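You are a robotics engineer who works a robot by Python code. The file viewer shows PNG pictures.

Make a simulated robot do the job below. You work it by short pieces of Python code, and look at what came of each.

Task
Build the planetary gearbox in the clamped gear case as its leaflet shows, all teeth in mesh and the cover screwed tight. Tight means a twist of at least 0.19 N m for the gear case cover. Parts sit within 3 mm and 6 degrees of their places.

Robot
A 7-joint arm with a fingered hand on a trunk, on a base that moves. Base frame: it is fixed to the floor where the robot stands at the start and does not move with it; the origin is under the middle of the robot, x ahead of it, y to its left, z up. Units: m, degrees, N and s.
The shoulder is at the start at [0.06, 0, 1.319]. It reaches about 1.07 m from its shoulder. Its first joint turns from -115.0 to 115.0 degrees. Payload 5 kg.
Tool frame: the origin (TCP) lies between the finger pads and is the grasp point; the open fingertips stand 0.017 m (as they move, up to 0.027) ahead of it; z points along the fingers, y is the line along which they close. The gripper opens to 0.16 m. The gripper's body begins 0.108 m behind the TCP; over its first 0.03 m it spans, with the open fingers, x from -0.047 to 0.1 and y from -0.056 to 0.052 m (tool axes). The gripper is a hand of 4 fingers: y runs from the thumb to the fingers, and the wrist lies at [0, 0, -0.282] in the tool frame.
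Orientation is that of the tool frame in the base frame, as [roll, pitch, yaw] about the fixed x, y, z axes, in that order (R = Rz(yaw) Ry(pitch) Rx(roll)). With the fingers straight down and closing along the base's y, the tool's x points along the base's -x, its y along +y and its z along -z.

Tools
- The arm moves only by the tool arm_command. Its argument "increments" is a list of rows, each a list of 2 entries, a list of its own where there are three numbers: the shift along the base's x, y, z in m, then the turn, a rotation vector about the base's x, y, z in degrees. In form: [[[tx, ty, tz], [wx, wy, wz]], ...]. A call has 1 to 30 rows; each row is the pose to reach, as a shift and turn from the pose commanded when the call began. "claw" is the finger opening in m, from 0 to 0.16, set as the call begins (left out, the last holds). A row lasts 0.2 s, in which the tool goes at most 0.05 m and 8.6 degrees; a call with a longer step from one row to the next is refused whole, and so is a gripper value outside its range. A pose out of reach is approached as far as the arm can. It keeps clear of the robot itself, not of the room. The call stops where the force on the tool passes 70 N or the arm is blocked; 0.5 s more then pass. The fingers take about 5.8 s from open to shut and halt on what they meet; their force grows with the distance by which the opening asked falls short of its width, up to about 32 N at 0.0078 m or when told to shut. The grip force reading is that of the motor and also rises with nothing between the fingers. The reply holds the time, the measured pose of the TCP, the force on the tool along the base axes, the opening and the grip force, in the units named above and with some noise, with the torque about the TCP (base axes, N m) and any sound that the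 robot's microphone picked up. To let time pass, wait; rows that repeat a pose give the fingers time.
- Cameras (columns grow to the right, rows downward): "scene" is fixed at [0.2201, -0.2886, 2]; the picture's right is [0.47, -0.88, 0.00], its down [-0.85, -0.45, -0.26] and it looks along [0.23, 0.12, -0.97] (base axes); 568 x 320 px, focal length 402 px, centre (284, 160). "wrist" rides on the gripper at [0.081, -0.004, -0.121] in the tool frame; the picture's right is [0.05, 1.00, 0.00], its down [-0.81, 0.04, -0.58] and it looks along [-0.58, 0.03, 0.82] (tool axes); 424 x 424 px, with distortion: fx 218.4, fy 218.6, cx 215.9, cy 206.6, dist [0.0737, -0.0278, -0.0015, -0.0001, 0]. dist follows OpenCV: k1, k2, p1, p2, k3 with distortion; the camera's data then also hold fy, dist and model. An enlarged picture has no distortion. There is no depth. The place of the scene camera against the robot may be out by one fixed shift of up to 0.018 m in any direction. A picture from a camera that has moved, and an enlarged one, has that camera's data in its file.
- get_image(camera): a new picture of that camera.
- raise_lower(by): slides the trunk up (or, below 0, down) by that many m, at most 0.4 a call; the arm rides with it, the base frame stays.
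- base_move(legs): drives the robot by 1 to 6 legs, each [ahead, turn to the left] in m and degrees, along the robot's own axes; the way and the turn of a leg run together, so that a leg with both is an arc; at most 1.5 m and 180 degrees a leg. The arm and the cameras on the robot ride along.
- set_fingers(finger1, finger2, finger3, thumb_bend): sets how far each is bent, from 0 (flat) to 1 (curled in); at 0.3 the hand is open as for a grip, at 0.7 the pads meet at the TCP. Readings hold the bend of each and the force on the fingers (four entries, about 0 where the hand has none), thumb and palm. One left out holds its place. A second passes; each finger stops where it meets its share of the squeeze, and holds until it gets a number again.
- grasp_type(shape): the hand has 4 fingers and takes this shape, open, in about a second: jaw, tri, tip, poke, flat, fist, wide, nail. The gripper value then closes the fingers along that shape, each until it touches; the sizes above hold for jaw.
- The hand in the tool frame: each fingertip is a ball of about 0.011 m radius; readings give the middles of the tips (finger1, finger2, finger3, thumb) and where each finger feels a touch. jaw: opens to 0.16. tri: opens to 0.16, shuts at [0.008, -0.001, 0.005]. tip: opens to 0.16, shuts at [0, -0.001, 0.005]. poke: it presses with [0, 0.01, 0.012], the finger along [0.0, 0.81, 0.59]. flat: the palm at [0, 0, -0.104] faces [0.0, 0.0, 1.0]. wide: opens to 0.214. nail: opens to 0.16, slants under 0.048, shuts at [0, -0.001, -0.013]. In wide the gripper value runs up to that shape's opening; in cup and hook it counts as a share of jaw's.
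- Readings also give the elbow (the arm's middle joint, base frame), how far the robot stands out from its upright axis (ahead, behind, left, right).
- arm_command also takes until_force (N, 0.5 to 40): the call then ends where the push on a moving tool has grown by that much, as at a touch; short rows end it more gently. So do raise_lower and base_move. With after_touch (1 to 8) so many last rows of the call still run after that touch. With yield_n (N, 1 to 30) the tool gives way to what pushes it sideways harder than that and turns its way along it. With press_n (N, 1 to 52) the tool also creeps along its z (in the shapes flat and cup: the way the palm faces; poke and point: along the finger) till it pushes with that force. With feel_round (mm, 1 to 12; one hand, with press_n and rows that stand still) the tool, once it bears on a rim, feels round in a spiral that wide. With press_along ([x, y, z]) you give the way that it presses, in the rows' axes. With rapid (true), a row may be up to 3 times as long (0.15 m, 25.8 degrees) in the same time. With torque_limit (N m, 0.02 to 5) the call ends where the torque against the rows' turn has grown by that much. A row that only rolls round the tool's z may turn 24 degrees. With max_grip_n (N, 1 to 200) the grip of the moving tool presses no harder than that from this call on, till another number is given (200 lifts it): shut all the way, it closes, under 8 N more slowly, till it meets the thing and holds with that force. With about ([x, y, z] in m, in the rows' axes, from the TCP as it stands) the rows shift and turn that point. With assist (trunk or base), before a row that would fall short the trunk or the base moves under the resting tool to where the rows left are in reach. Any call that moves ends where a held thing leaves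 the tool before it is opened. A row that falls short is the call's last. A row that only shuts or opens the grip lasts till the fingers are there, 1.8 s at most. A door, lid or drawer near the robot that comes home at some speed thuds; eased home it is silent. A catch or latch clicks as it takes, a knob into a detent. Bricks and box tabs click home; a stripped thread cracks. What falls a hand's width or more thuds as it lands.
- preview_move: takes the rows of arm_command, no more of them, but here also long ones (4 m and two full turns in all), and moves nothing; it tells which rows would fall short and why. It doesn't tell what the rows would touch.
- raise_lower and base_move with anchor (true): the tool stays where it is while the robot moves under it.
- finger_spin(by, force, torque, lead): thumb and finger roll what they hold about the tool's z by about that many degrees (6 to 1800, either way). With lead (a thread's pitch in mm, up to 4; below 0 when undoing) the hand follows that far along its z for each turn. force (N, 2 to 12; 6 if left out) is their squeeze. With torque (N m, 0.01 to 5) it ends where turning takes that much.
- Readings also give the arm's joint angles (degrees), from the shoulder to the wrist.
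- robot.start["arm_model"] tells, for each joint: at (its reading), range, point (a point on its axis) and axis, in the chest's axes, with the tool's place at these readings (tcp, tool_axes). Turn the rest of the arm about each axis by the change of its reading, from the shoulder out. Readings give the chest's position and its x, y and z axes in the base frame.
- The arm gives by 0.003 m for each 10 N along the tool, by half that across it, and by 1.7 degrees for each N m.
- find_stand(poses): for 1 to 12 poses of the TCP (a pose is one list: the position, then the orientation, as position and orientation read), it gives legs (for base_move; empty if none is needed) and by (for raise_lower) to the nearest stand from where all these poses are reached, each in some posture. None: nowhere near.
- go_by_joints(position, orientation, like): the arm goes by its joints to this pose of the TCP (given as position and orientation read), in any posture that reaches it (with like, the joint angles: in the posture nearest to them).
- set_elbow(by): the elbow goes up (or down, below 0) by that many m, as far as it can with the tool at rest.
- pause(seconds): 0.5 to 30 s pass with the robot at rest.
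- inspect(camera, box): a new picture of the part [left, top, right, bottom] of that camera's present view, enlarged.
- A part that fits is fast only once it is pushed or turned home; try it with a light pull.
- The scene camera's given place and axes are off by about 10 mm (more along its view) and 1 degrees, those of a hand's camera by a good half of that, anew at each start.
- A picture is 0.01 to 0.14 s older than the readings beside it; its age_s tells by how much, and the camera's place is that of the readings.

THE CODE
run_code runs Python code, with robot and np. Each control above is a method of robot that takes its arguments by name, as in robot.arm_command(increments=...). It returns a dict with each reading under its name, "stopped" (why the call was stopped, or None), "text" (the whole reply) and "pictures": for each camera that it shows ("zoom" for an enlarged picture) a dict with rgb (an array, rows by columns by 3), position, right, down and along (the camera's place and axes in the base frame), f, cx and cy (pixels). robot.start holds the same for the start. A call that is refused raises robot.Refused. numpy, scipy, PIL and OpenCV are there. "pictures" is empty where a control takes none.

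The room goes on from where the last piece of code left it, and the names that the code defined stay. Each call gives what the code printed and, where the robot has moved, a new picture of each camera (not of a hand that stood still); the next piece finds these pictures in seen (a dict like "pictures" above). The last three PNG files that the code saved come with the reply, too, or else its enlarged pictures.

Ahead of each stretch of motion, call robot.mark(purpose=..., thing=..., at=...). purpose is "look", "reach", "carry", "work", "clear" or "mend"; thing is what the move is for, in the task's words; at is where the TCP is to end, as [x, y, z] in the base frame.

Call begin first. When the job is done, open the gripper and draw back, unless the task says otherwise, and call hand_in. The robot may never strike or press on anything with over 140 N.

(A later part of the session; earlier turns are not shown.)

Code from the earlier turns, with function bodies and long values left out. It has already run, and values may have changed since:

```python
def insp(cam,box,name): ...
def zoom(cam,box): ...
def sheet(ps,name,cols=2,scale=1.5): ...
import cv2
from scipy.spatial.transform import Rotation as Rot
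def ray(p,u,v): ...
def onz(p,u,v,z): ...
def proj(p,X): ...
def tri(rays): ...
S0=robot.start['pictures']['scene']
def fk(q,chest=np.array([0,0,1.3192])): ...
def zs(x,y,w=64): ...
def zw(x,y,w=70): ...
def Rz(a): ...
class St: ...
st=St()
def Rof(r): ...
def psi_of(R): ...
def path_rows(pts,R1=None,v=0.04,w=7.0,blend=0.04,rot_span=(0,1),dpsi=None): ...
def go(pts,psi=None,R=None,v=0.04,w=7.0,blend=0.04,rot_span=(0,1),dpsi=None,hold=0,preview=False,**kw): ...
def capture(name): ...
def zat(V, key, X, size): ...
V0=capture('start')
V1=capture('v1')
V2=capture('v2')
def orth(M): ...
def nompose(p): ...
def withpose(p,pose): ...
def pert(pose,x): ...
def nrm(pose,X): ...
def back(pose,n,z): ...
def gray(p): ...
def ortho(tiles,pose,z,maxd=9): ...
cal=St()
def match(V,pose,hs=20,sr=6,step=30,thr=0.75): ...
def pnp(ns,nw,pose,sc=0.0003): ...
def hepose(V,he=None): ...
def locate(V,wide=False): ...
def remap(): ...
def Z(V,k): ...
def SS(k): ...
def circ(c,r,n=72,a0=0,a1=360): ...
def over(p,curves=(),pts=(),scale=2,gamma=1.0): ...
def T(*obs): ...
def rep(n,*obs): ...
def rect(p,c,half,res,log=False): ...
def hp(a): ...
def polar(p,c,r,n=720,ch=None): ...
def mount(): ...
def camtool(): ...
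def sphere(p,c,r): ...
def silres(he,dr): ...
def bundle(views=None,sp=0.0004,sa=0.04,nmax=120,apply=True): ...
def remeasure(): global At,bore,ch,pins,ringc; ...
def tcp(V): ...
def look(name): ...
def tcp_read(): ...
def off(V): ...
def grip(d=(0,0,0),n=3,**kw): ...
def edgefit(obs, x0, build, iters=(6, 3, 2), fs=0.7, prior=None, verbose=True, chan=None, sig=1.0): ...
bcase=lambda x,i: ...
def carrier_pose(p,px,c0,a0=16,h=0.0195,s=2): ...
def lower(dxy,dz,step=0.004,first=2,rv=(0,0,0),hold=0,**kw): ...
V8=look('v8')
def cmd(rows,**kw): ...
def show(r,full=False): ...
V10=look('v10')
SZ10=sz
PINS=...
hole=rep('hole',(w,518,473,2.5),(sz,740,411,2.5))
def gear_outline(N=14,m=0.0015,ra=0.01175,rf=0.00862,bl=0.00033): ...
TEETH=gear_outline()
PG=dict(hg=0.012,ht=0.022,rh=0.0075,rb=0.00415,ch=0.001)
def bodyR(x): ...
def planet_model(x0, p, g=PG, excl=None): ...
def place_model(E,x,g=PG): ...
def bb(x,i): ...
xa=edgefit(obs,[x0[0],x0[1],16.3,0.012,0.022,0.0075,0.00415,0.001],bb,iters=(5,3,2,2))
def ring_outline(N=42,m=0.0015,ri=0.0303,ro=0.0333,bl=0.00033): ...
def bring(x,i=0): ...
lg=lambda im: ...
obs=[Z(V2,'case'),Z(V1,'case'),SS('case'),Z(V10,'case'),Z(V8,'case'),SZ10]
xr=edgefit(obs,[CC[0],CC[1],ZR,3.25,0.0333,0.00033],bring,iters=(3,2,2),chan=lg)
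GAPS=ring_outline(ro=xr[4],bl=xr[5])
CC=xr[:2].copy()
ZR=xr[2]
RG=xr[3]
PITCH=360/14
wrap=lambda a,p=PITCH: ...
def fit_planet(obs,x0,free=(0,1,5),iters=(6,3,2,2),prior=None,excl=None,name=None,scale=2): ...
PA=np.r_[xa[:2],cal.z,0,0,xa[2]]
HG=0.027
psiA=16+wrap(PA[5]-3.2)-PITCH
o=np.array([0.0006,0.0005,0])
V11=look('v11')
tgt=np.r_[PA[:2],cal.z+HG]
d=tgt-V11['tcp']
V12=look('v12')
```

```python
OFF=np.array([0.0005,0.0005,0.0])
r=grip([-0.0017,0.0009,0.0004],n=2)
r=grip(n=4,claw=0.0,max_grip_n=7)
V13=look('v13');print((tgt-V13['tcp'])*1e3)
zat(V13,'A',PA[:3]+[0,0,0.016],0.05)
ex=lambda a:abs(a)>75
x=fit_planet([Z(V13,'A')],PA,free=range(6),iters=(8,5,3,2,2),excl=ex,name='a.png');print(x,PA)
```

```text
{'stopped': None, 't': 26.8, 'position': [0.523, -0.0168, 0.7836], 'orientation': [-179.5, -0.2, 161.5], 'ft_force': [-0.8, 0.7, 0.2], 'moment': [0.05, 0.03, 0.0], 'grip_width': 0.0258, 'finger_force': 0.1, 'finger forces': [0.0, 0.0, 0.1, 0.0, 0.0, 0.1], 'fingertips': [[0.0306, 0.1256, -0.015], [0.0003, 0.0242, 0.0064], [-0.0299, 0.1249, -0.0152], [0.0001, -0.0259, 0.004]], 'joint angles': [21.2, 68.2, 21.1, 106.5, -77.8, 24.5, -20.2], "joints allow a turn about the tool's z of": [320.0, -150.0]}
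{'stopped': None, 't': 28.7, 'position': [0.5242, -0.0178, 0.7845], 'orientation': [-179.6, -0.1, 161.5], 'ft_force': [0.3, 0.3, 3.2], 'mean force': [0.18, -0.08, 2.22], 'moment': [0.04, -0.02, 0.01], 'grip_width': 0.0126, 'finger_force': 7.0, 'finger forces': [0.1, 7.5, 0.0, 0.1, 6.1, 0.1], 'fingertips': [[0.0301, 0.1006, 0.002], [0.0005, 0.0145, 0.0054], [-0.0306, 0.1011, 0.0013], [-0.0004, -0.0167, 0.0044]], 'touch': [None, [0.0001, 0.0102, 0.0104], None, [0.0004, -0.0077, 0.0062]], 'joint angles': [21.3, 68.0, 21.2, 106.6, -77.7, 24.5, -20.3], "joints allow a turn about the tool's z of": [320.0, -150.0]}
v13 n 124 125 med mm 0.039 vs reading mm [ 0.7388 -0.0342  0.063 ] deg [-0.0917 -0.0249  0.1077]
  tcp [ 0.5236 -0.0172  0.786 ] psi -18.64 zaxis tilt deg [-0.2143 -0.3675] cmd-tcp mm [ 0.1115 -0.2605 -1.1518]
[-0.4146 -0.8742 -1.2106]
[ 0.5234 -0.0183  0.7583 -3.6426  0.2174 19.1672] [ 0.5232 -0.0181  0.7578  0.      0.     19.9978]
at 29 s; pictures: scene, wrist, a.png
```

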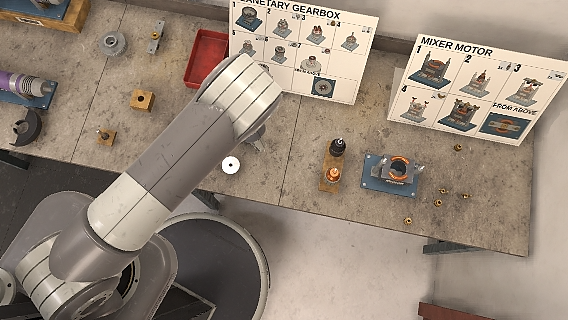

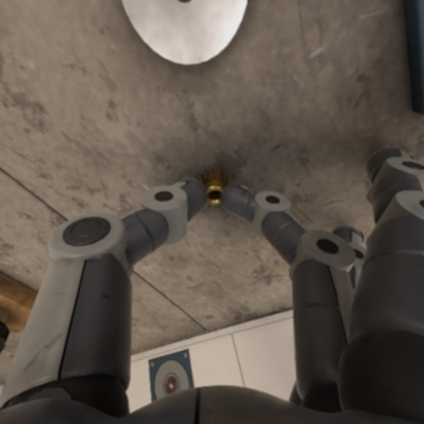

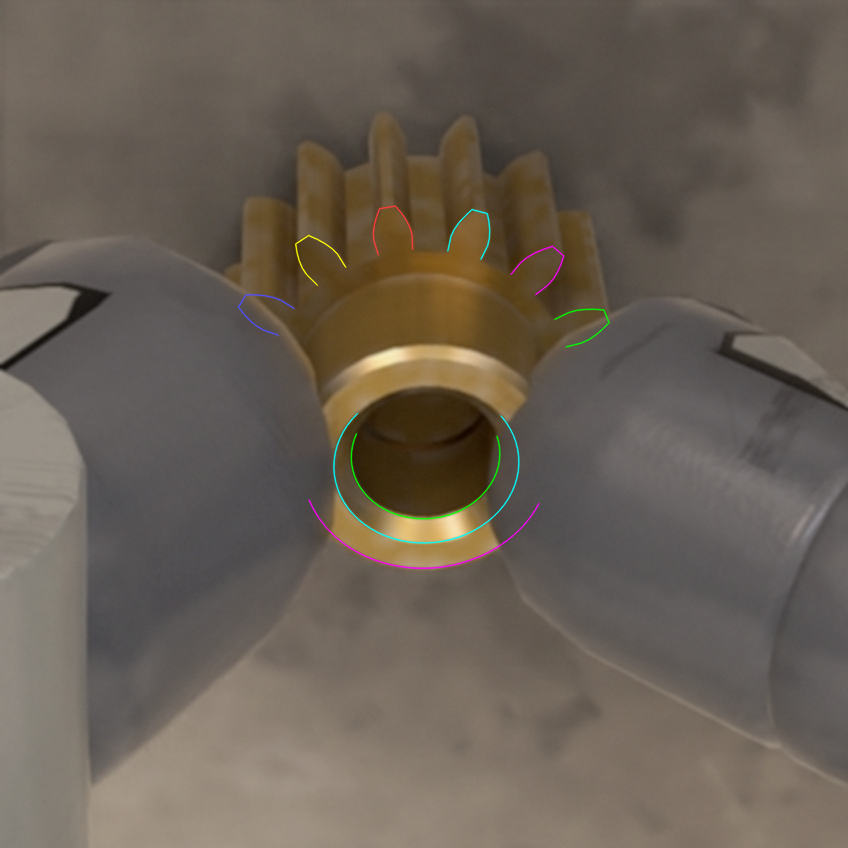

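```python
robot.mark(purpose='carry',thing='planet gear',at=[float(PINS[1][0]),float(PINS[1][1]),float(ZR+0.02)])
r=cmd([[[0,0,z],[0,0,0]] for z in (0.002,0.005,0.007,0.007)]);show(r)
def intool(V,x):
    R=V['R'].T@bodyR(x);p=V['R'].T@(x[:3]-V['tcp']);return p,R
def toworld(V,pR):
    p,R=pR;Rw=V['R']@R;z=Rw[:,2];ax=np.cross([0,0,1],z);rv=ax/max(np.linalg.norm(ax),1e-12)*np.degrees(np.arccos(np.clip(z[2],-1,1)))
    M=Rot.from_rotvec(rv,degrees=True).as_matrix().T@Rw
    return np.r_[V['tcp']+V['R']@p,rv[:2],np.degrees(np.arctan2(M[1,0],M[0,0]))]
def planet_model(x0,p,g=PG,excl=None):
    o=bodyR(x0).T@(p['position']-x0[:3]);E=[]
    az=np.degrees(np.arctan2(o[1],o[0]));sh=-o[:2]/o[2]*(g['ht']-g['hg'])
    for k,t in enumerate(TEETH):
        c=t[[0,6,7,13],:2];u=np.clip(c@sh/(sh@sh),0,1);d=np.linalg.norm(c-u[:,None]*sh,axis=1);a=(k*360/14-az+180)%360-180
        if d.min()>g['rh']+0.0003 and not(excl and excl(a)): E.append(('g',t,0))
        if abs(a)<50: E.append(('u',t[4:10] if abs(a)<20 else (t[3:8] if a>0 else t[6:11]),0))
    if excl:
        E+=[('b',circ([0,0,0],1,16,az+135,az+225),0),('t',circ([0,0,0],1,16,az+148,az+212),0),('c',circ([0,0,0],1,16,az+140,az+220),0),('c',circ([0,0,0],1,12,az-30,az+30),0),('h',circ([0,0,0],1,20,az-40,az+40),0)]
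    else:
        E+=[('b',circ([0,0,0],1,40,az+70,az+290),0),('t',circ([0,0,0],1,40,az+110,az+250),0),('c',circ([0,0,0],1,50,az+50,az+310),0)]
    return [e for e in E if e[0]!='h']
def place_model(E,x,g=PG):
    R=bodyR(x);out=[]
    for k,C,pol in E:
        if k=='g': P=C+[0,0,g['hg']]
        elif k=='u': P=C
        elif k=='b': P=C*g['rb']+[0,0,g['ht']-g['ch']]
        elif k=='c': P=C*(g['rb']+g['ch'])+[0,0,g['ht']]
        elif k=='t': P=C*(g['rh']-0.0005)+[0,0,g['ht']]
        out.append((P@R.T+x[:3],pol))
    return out
x13=fit_planet([Z(V13,'A')],x,free=range(6),iters=(5,3,2,2),excl=lambda a:abs(a)>55);print(x13)
H=intool(V13,x13)
V14=look('v14');x0=toworld(V14,H)
zat(V14,'A',x0[:3]+[0,0,0.014],0.05)
ex=lambda a:abs(a)>55
x=fit_planet([Z(V14,'A')],x0,free=range(6),iters=(8,5,3,2,2),excl=ex,name='a.png');print(x0,x,H[0],intool(V14,x)[0])
print(fit_planet([Z(V11,'A')],PA,free=range(6),excl=ex,name='b.png'))
```

```text
{'stopped': None, 't': 29.6, 'position': [0.5228, -0.0174, 0.7924], 'orientation': [-179.5, -0.1, 161.5], 'ft_force': [-0.6, 0.5, -0.3], 'moment': [0.0, 0.0, 0.01], 'grip_width': 0.0127, 'finger_force': 6.8, 'finger forces': [0.0, 6.5, 0.0, 0.0, 6.3, 0.0], 'fingertips': [[0.0301, 0.0991, 0.0027], [0.0005, 0.0145, 0.0054], [-0.0311, 0.0988, 0.0031], [-0.0004, -0.0167, 0.0044]], 'touch': [None, [0.0, 0.0069, 0.0058], None, [0.0012, -0.008, 0.0058]], 'joint angles': [21.5, 67.3, 21.4, 107.2, -77.5, 24.7, -20.6], "joints allow a turn about the tool's z of": [320.0, -150.0]}
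[ 0.5231 -0.018   0.7586 -2.9528  0.92   19.6001]
v14 n 124 127 med mm 0.036 vs reading mm [ 0.0854  1.1311 -0.6104] deg [ 0.0523 -0.0454  0.1878]
  tcp [ 0.5226 -0.0177  0.7906] psi -18.65 zaxis tilt deg [-0.2922 -0.442 ] cmd-tcp mm [1.1337 0.2502 1.2989]
[ 0.522  -0.0185  0.7631 -3.0272  0.9982 19.5926] [ 0.5222 -0.019   0.7626 -2.3312  0.528  16.5895] [ 0.0002 -0.0007  0.0275] [-0.0001 -0.0011  0.028 ]
[ 0.5234 -0.0182  0.7576 -0.2572 -0.3669 19.8054]
at 30 s; pictures: scene, wrist, a.png, b.png
```

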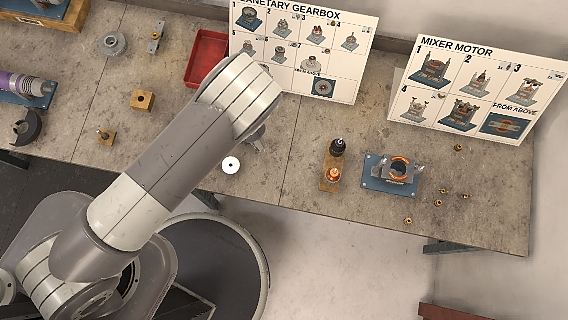

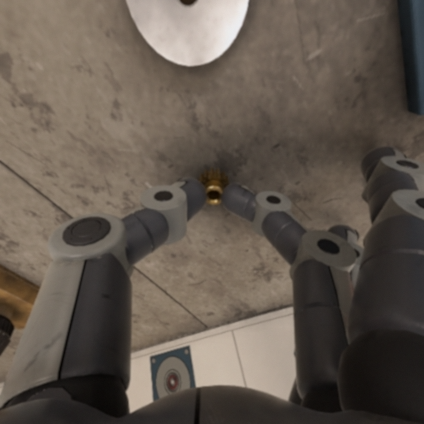

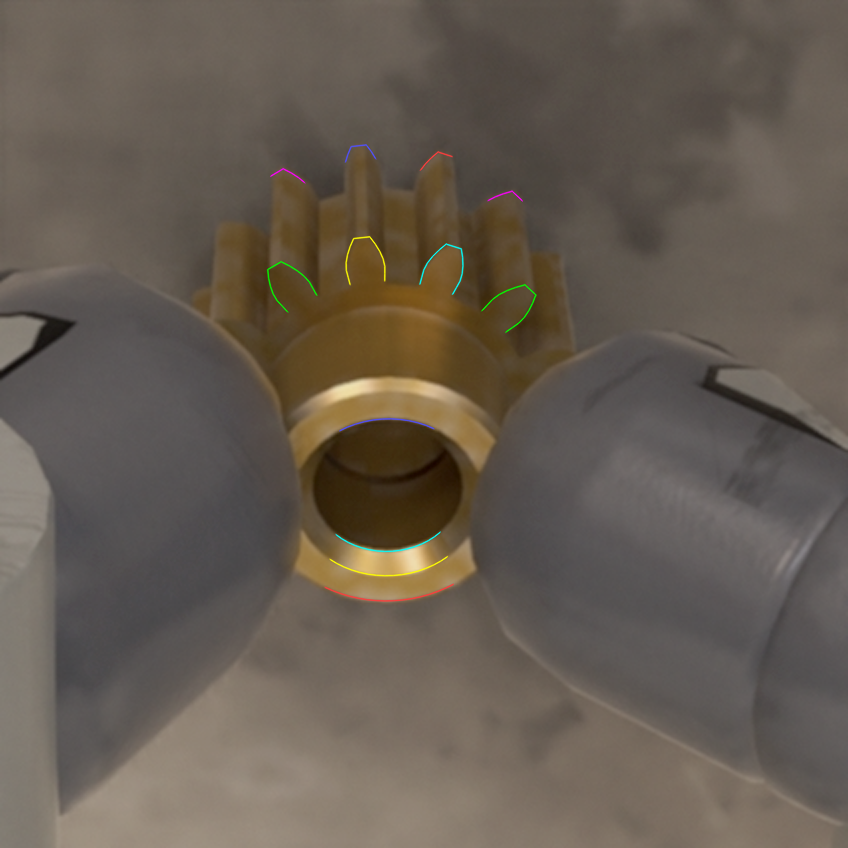

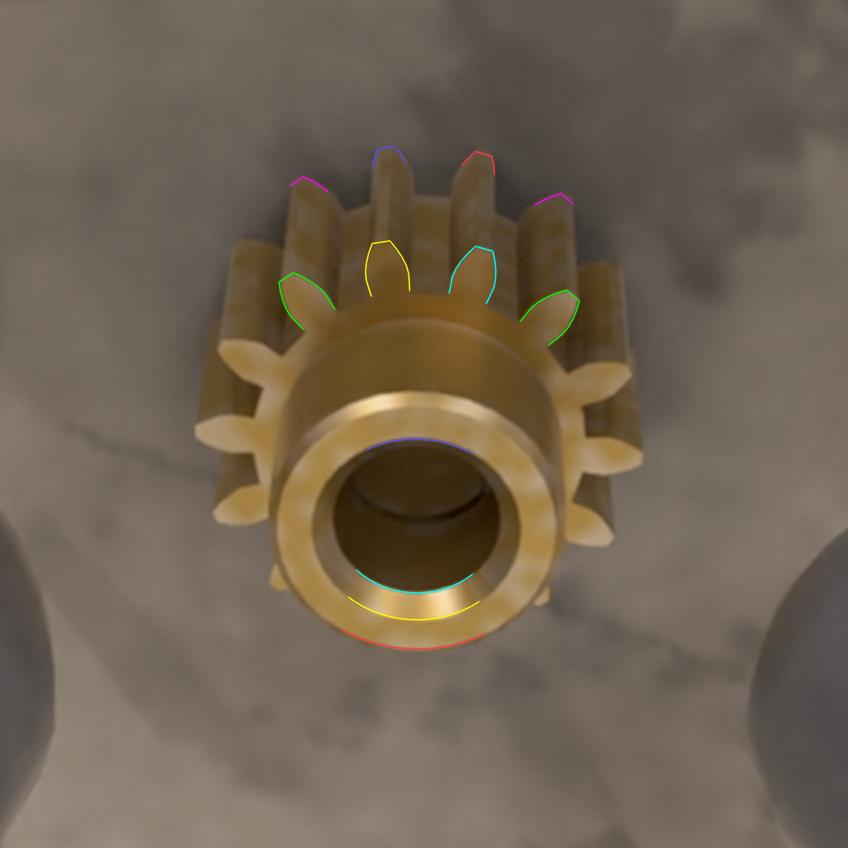

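```python
def tool_for(H,xy,z,phi,psi_near):
    best=None
    for k in range(14):
        R=Rz(phi+k*PITCH)@H[1].T;e=abs(wrap(psi_of(R)-psi_near,360))
        if best is None or e<best[0]: best=(e,R)
    R=best[1];return np.r_[xy,z]-R@H[0],R
def cmdR(V,R): return R@V['R'].T@V['cR']
H=intool(V14,x)
ZP=ZR+0.0081
def phase_for(pin,ca=None):
    a=np.degrees(np.arctan2(pin[1]-CC[1],pin[0]-CC[0]));return wrap(3*RG-2*a)
pin=PINS[1][:2];print(phase_for(pin),[phase_for(p) for p in PINS])
p,R=tool_for(H,pin,ZP+0.004,phase_for(pin),16);print(p,psi_of(R))
r=go([np.r_[st.p[:2],0.905],np.r_[p[:2],0.905],p+OFF],R=cmdR(V14,R),v=0.022,blend=0.04,rot_span=(0.25,0.9),hold=2)
def held(name,H,size=0.05,img='a.png'):
    V=look(name);x0=toworld(V,H)
    zat(V,'P',x0[:3]+[0,0,0.008],size)
    x=fit_planet([Z(V,'P')],x0,free=range(6),iters=(8,5,3,2,2),excl=ex,name=img);H2=intool(V,x)
    print('expected',x0,'\nseen    ',x,'in tool',H2[0]);return V,x,H2
V15,x,H=held('v15',H)
sheet([over(withpose(zat(V15,'case',np.r_[CC,ZR+0.005],0.09),V15['pose']),[circ(q,0.0023) for q in PINS],gamma=.7,scale=2.5)],'b.png',cols=1,scale=1)
def szat(X,w=30):
    uv=proj(withpose(S0,cal.s),X);return withpose(zs(uv[0],uv[1],w),cal.s)
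sz=szat(np.r_[CC,ZR+0.01],45);sheet([over(sz,[circ(q,0.0023) for q in PINS],gamma=.7,scale=2.5)],'c.png',cols=1,scale=1)
```

```text
2.5585739467165673 [np.float64(1.866241980181723), np.float64(2.5585739467165673), np.float64(5.117464918894335), np.float64(7.055762128795113)]
[0.4355 0.1682 0.8835] 18.760025631883067
{'stopped': None, 't': 33.5, 'position': [0.4351, 0.1675, 0.8829], 'orientation': [178.1, -0.4, -161.3], 'ft_force': [-0.5, -0.2, -0.8], 'mean force': [-0.13, -0.31, -0.61], 'moment': [0.02, 0.03, 0.0], 'grip_width': 0.0127, 'finger_force': 7.2, 'finger forces': [0.0, 6.5, 0.1, 0.0, 6.4, 0.0], 'fingertips': [[0.0301, 0.0991, 0.0027], [0.0005, 0.0145, 0.0054], [-0.0311, 0.0988, 0.0031], [-0.0004, -0.0167, 0.0044]], 'touch': [None, [0.0005, 0.0071, 0.0064], None, [0.0007, -0.0076, 0.0061]], 'joint angles': [8.0, 55.7, 32.7, 123.1, -83.3, 29.4, -29.6], "joints allow a turn about the tool's z of": [340.0, -140.0]}
v15 n 228 268 med mm 0.045 vs reading mm [ 0.0447 -0.2165  0.1628] deg [0.0221 0.0036 0.0186]
  tcp [0.435  0.1675 0.8828] psi 18.62 zaxis tilt deg [-1.0271  1.7209] cmd-tcp mm [0.9764 1.29   0.6851]
expected [ 0.435   0.1673  0.8548  0.0748  0.0713 53.8445] 
seen     [ 0.4348  0.1672  0.8552 -0.0655  0.2258 53.7157] in tool [ 0.0001 -0.0011  0.0276]
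at 34 s; pictures: scene, wrist, a.png, b.png, c.png
```

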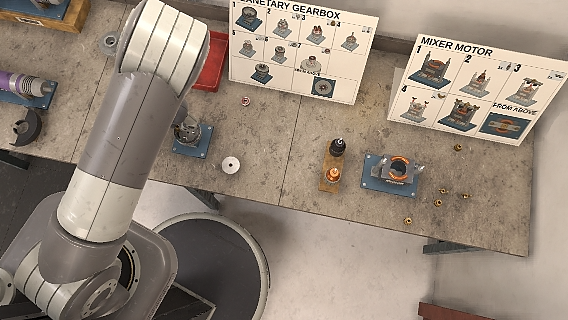

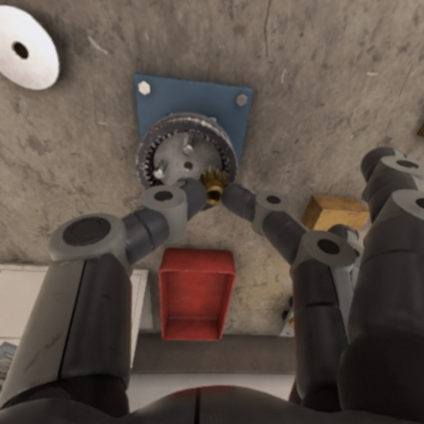

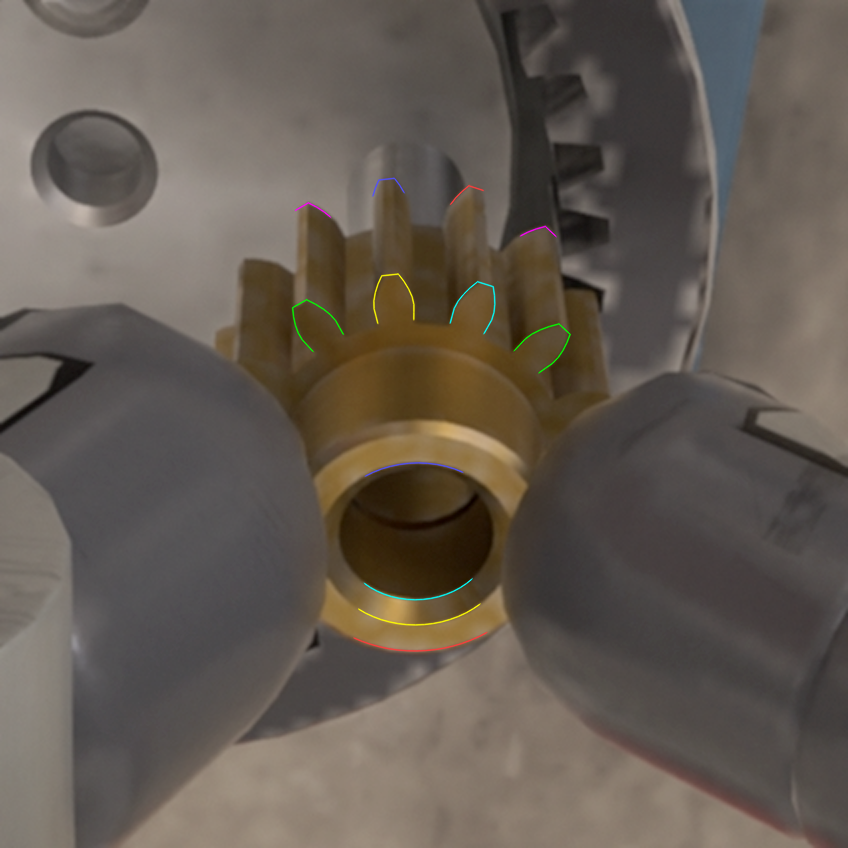

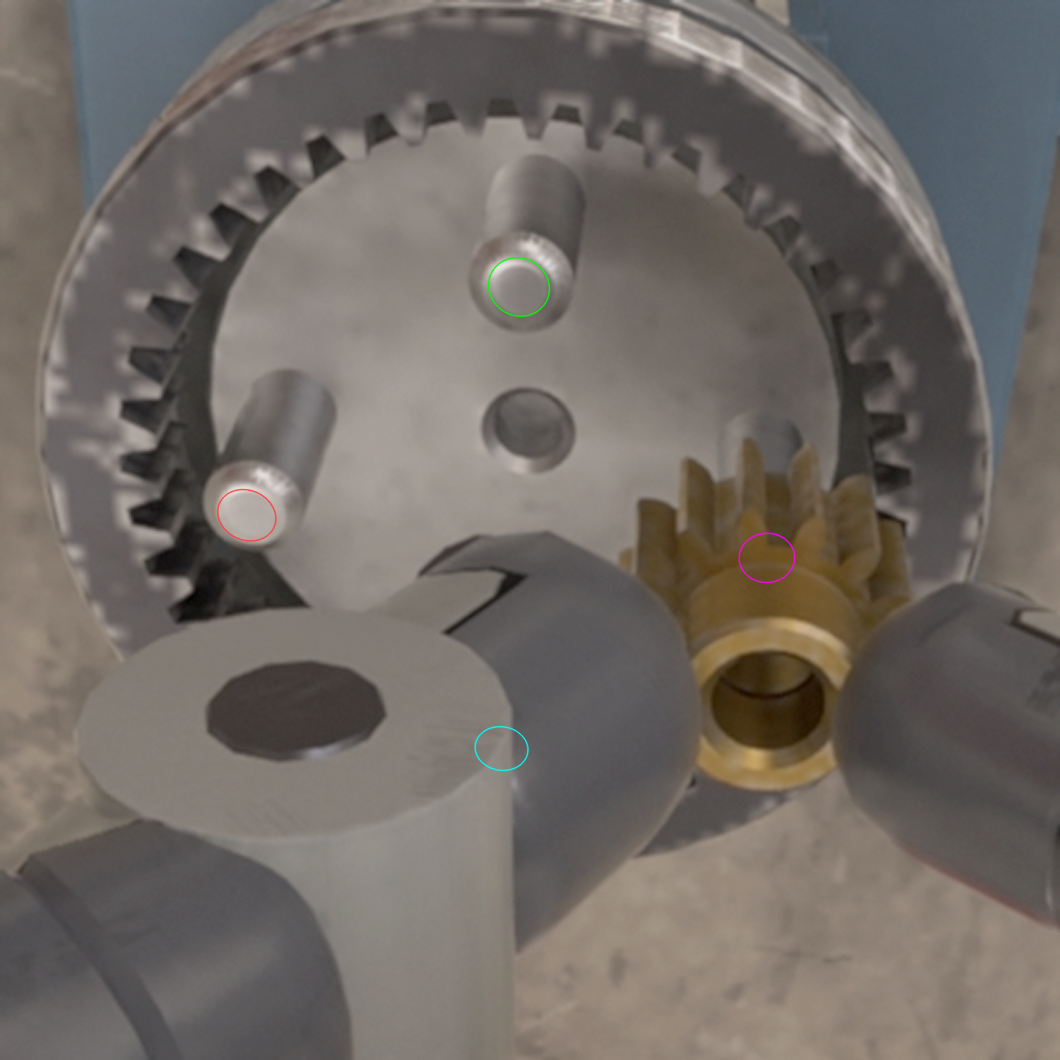

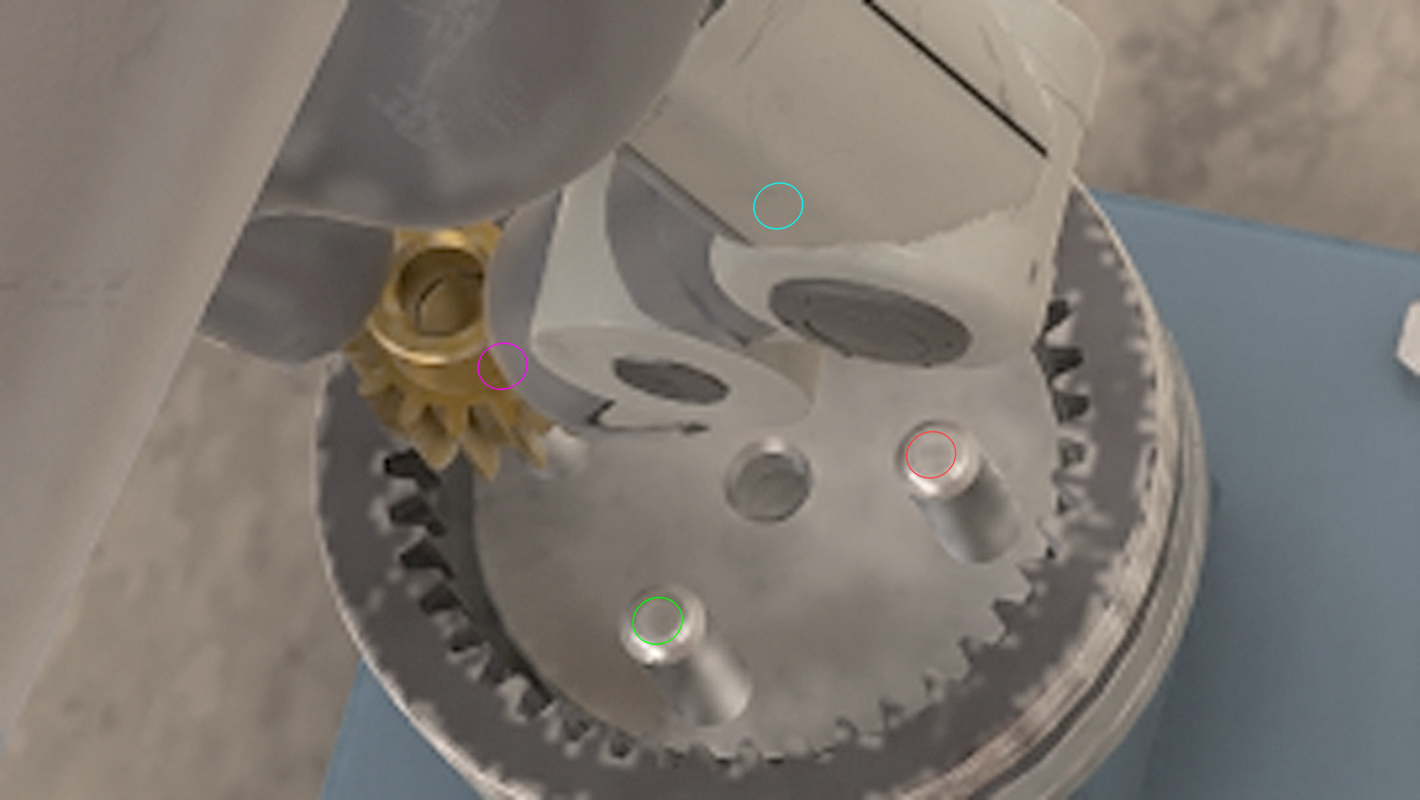

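```python
r=lower([0.0005,0.0006],ZR-0.009-x[2],step=0.002,first=1,rv=(0,0,0.4),until_force=3)
V16,x,H=held('v16',H);print('bottom - ring',(x[2]-ZR)*1e3,wrap(x[5]),phase_for(x))
sz=szat(np.r_[CC,ZR+0.01],45);sheet([over(sz,[],gamma=.7,scale=2.5)],'c.png',cols=1,scale=1)
```

```text
{'stopped': None, 't': 36.0, 'position': [0.4363, 0.1695, 0.8616], 'orientation': [178.2, -0.3, -160.8], 'ft_force': [0.1, -0.4, 0.0], 'moment': [0.0, -0.02, 0.03], 'grip_width': 0.0127, 'finger_force': 7.4, 'finger forces': [0.0, 6.4, 0.0, 0.0, 6.4, 0.1], 'fingertips': [[0.0301, 0.0991, 0.0027], [0.0005, 0.0145, 0.0054], [-0.0311, 0.0988, 0.0031], [-0.0004, -0.0167, 0.0044]], 'touch': [None, [0.0007, 0.0075, 0.0063], None, [0.0003, -0.008, 0.0064]], 'joint angles': [6.1, 58.1, 30.4, 121.7, -86.0, 27.9, -26.9], "joints allow a turn about the tool's z of": [340.0, -140.0]}
v16 n 203 251 med mm 0.050 vs reading mm [0.3528 0.2125 1.2605] deg [-0.0178  0.0527  0.0096]
  tcp [0.4353 0.1683 0.8626] psi 19.11 zaxis tilt deg [-1.0424  1.7106] cmd-tcp mm [1.2582 1.0359 0.1126]
expected [ 0.435   0.168   0.835  -0.0688  0.2259 54.2051] 
seen     [ 0.4355  0.1681  0.8341 -0.4117  0.4603 54.0025] in tool [-0.0003 -0.0012  0.0285]
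bottom - ring -9.297317151354957 2.5739134054595816 2.2678430774030893
at 36 s; pictures: scene, wrist, a.png, c.png
```

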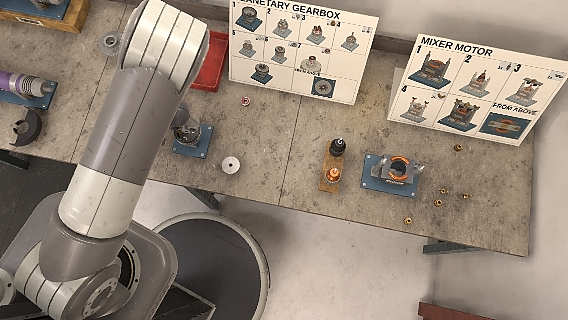

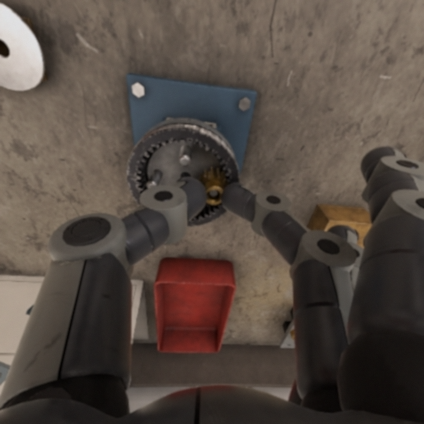

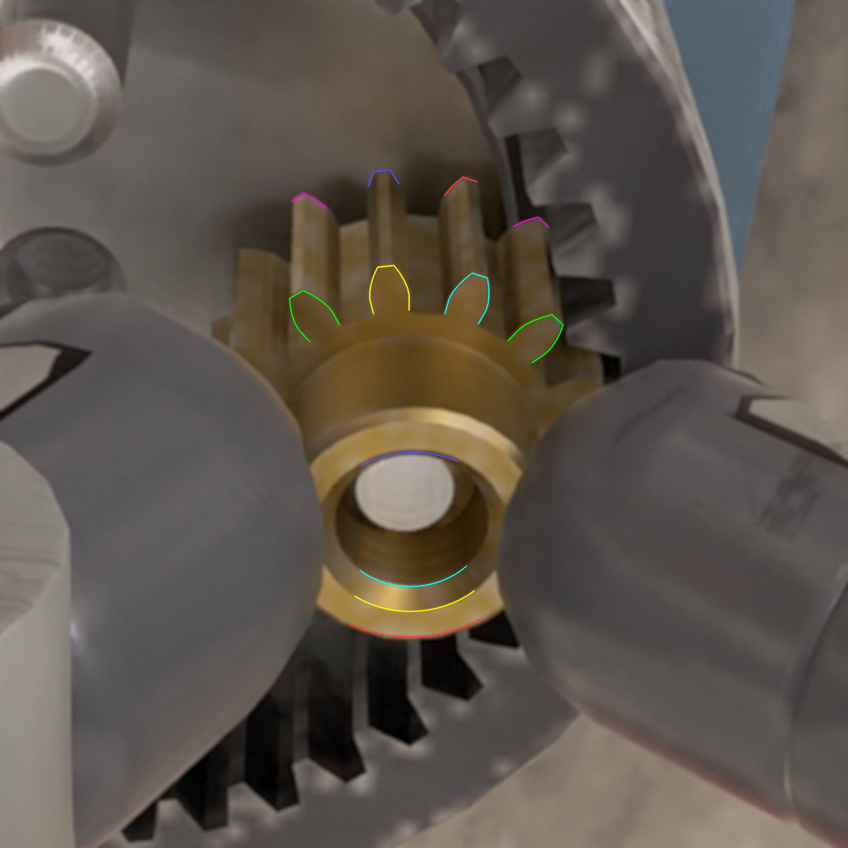

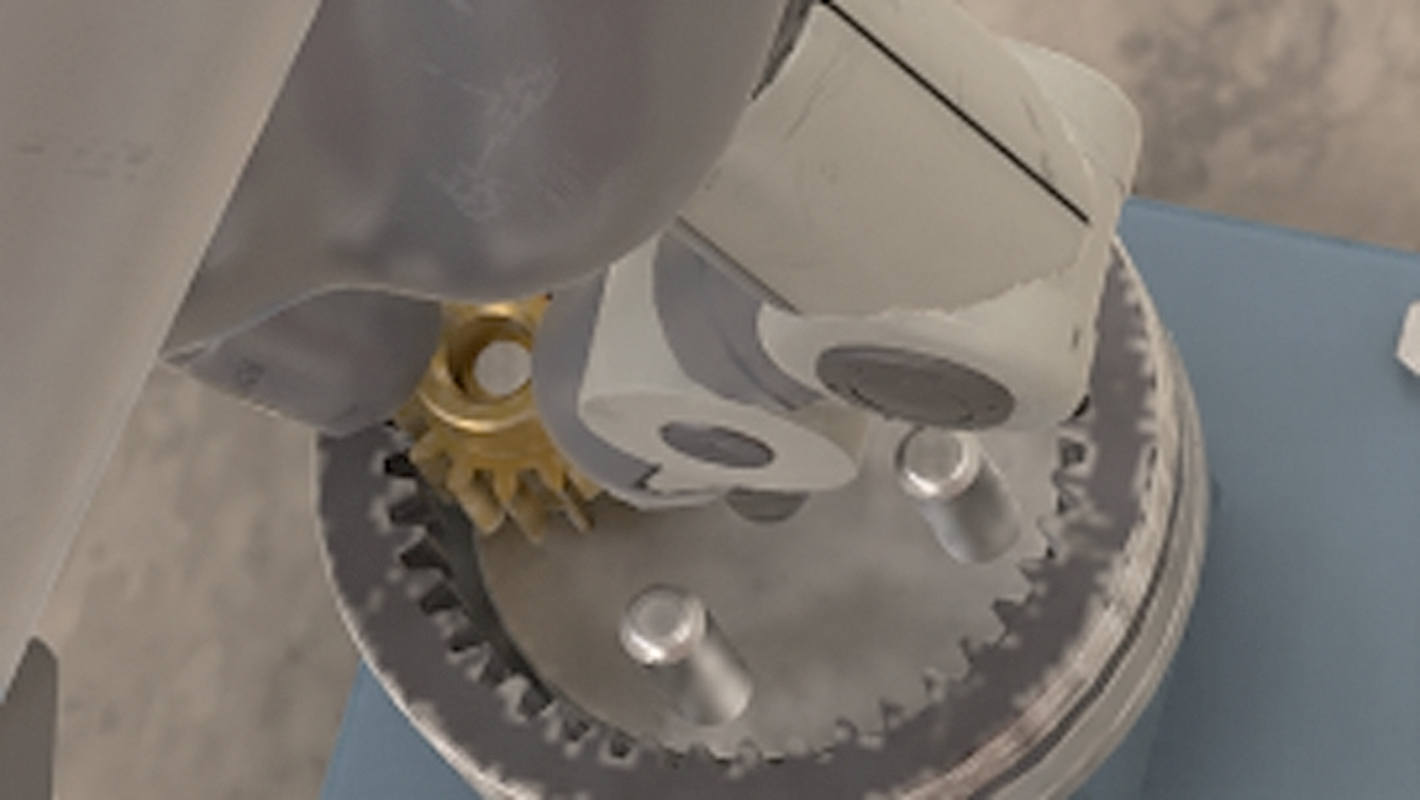

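```python
robot.mark(purpose='clear',thing='planet gear',at=[float(st.p[0]),float(st.p[1]),float(st.p[2]+0.025)])
r=cmd([[[0,0,z],[0,0,0]] for z in (0,0,0.002,0.009,0.019,0.025)],claw=0.026);show(r)
V17=look('v17');zat(V17,'case',np.r_[CC,ZR+0.003],0.085);zat(V17,'P',np.r_[x[:2],ZR],0.045)
def seated(V,key,x0,extra=()):
    obs=[Z(V,key)]+list(extra)
    Es=[[e for e in planet_model(x0,p) if e[0]!='u'] for p in obs]
    def full(y): return np.r_[y[:3],0,0,y[3]]
    y=edgefit(obs,x0[[0,1,2,5]],lambda y,i:place_model(Es[i],full(y)),iters=(8,5,3,2,2),verbose=False);x=full(y)
    print(key,x,'bottom-ring mm %.2f'%((x[2]-ZR)*1e3),'phase %.2f wanted %.2f'%(wrap(x[5]),phase_for(x)),'r %.2f'%(np.linalg.norm(x[:2]-CC)*1e3))
    return x,over(obs[0],[c for c,_ in place_model(Es[0],x)],gamma=.8)
xA,im=seated(V17,'P',np.r_[x[:2],ZR-0.012,0,0,x[5]])
sheet([im,over(Z(V17,'case'),[circ(q,0.0023) for q in PINS],gamma=.7)],'a.png',scale=1)
PL={};ims=[]
for k in 'BCD':
    p=SS(k);im=p['rgb'].astype(np.float32)
    g=cv2.GaussianBlur(im.mean(2),(0,0),10);v,u=np.unravel_index(g[100:220,220:350].argmin(),(120,130));c=onz(p,u+220,v+100,cal.z+0.02)
    yel=lambda im:im[...,0]-im[...,2]
    best=None
    F=np.fft.rfft(polar(p,np.r_[c[:2],cal.z+0.012],0.0105))[14];ph=np.degrees(-np.angle(F))/14
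    x0=np.r_[c[:2],cal.z,0,0,ph]
    x0=fit_planet([p],x0);PL[k]=fit_planet([p],x0);print(k,PL[k])
    ims.append(over(p,[c for c,_ in place_model(planet_model(PL[k],p),PL[k])],scale=3)[180:780,550:1150])
sheet(ims,'b.png',cols=3,scale=1)
```

```text
{'stopped': None, 't': 38.5, 'position': [0.4356, 0.1679, 0.8869], 'orientation': [178.2, -0.3, -160.8], 'ft_force': [-0.2, -0.5, 0.2], 'moment': [0.03, -0.02, -0.04], 'grip_width': 0.0245, 'finger_force': 0.0, 'finger forces': [0.0, 0.0, 0.0, 0.1, 0.0, 0.1], 'fingertips': [[0.0304, 0.1234, -0.0145], [-0.0004, 0.0224, 0.0061], [-0.0296, 0.1213, -0.0109], [-0.0002, -0.025, 0.0035]], 'joint angles': [8.0, 55.0, 32.9, 123.4, -82.3, 29.5, -30.8], "joints allow a turn about the tool's z of": [340.0, -140.0]}
v17 n 265 308 med mm 0.041 vs reading mm [-1.0041 -0.042   0.7603] deg [ 0.0402 -0.0138 -0.0128]
  tcp [0.4348 0.1683 0.8872] psi 19.13 zaxis tilt deg [-0.9985  1.7007] cmd-tcp mm [1.7352 1.0875 0.462 ]
P [ 0.4356  0.168   0.831   0.      0.     52.7881] bottom-ring mm -12.33 phase 1.36 wanted 2.80 r 20.87
B [ 0.5202 -0.558   0.7578  0.      0.      2.8406]
C [  0.6137  -0.6173   0.7578   0.       0.     -13.2672]
D [ 0.807  -0.6071  0.7578  0.      0.      7.9998]
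at 39 s; pictures: scene, wrist, a.png, b.png
```

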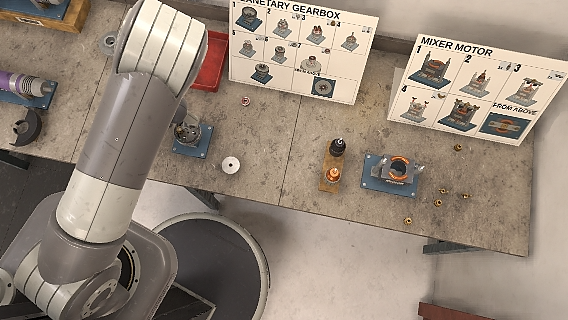

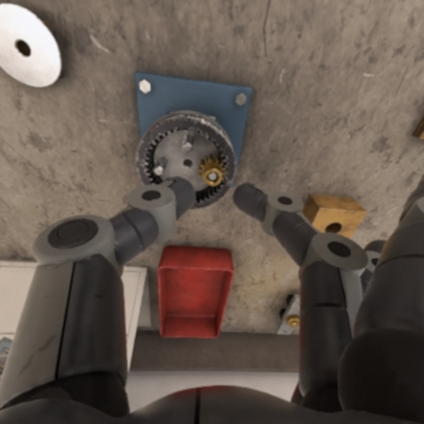

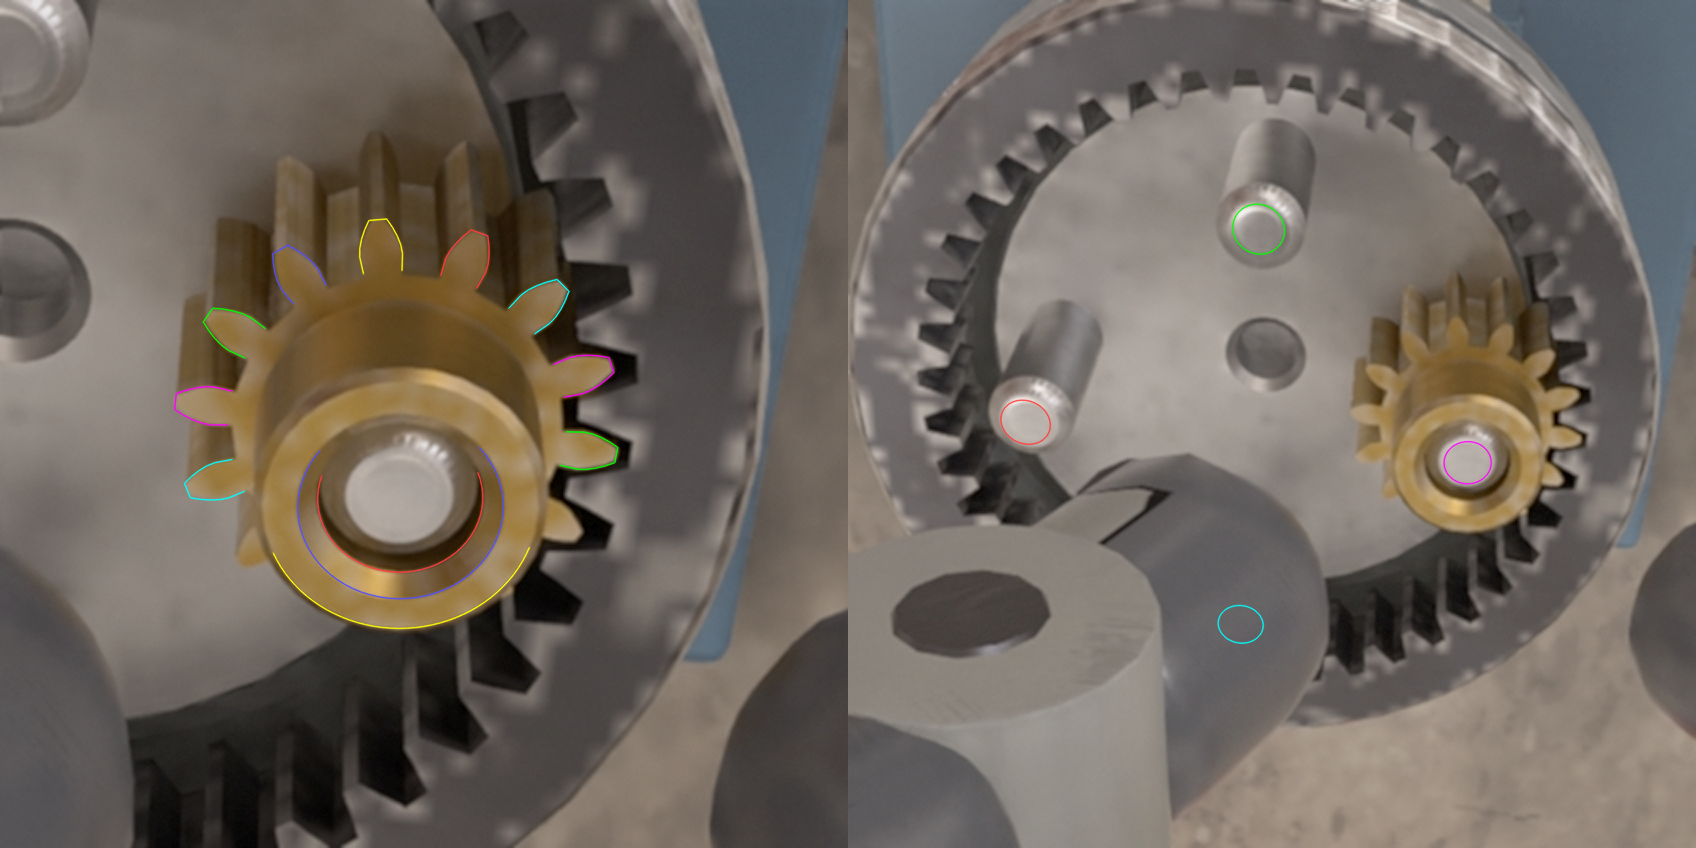

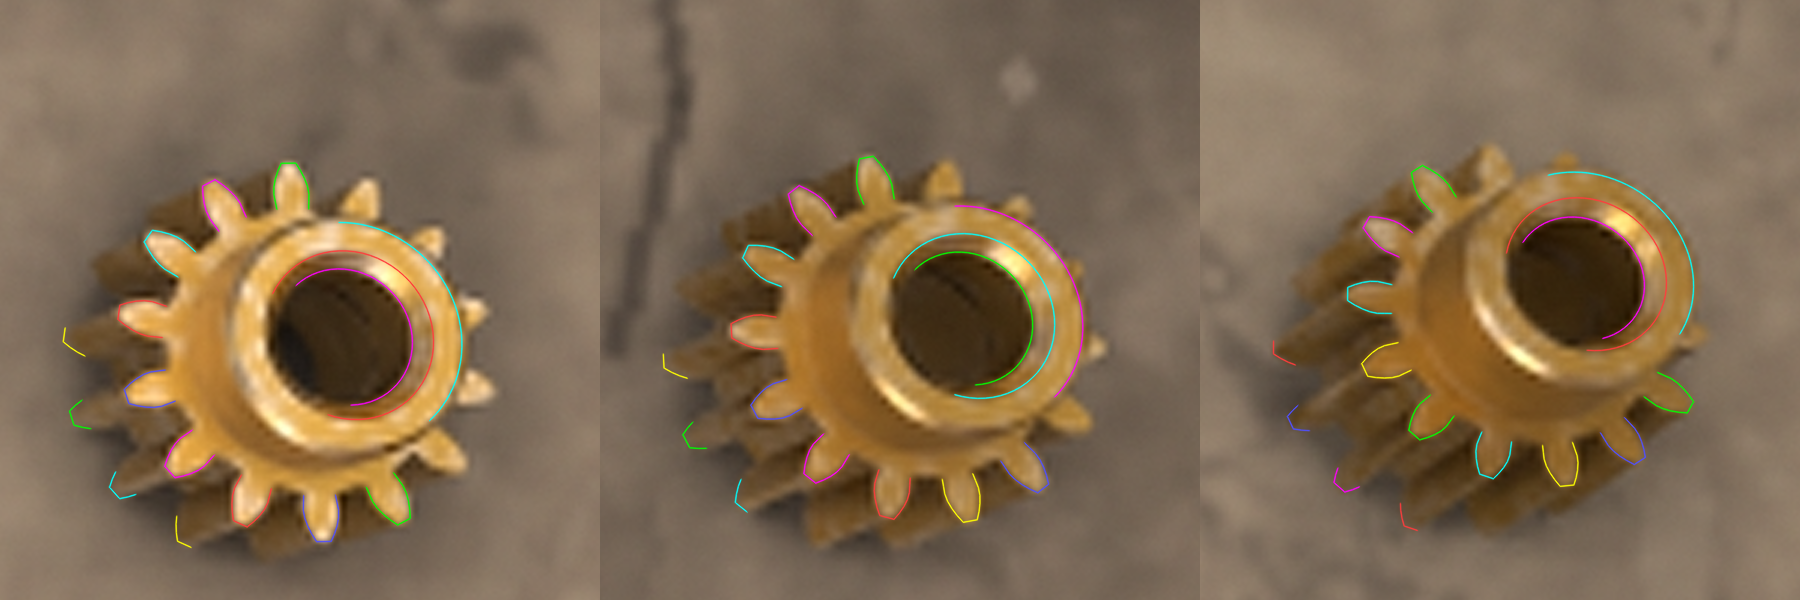

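```python
sb=withpose(zs(205,255,230),cal.s)
w0=withpose(robot.start['pictures']['wrist'],V0['pose'])
curves=[circ([0,0,z],0.3) for z in (0.0,0.15,0.3)]
sheet([over(sb,curves,gamma=.6,scale=3)],'a.png',cols=1,scale=1)
sheet([over(withpose(V0['tiles'][1],V0['pose']),curves,gamma=.6,scale=3)],'b.png',cols=1,scale=1)
def pose6(p,psi): return [float(a) for a in p]+[180.,0.,float(wrap(180+psi,360))]
r=robot.find_stand(poses=[pose6(np.r_[PL['D'][:2],0.785],-60),pose6(np.r_[PL['C'][:2],0.785],-60),pose6(np.r_[PL['B'][:2],0.785],0),pose6(np.r_[CC,0.87],16)]);print(r['text'])
for k,(u,v,z) in dict(leg2=(424,249,0),wall=(436,280,0),cab=(421,303,0.0),cab2=(421,303,0.1),leg1=(218,209,0),leg1b=(211,208,0)).items(): print(k,onz(withpose(S0,cal.s),u,v,z))
```

```text
legs: [[0.0, -45.0], [0.4243, 0.0], [0.0, 45.0]]
by: 0.0
leg2 [ 0.6209 -0.8451  0.    ]
wall [ 0.5147 -0.9503  0.    ]
cab [ 0.3868 -0.9274  0.    ]
cab2 [ 0.3786 -0.8955  0.1   ]
leg1 [0.3254 0.1292 0.    ]
leg1b [0.3135 0.1624 0.    ]
at 39 s; pictures: scene, wrist, a.png, b.png
```

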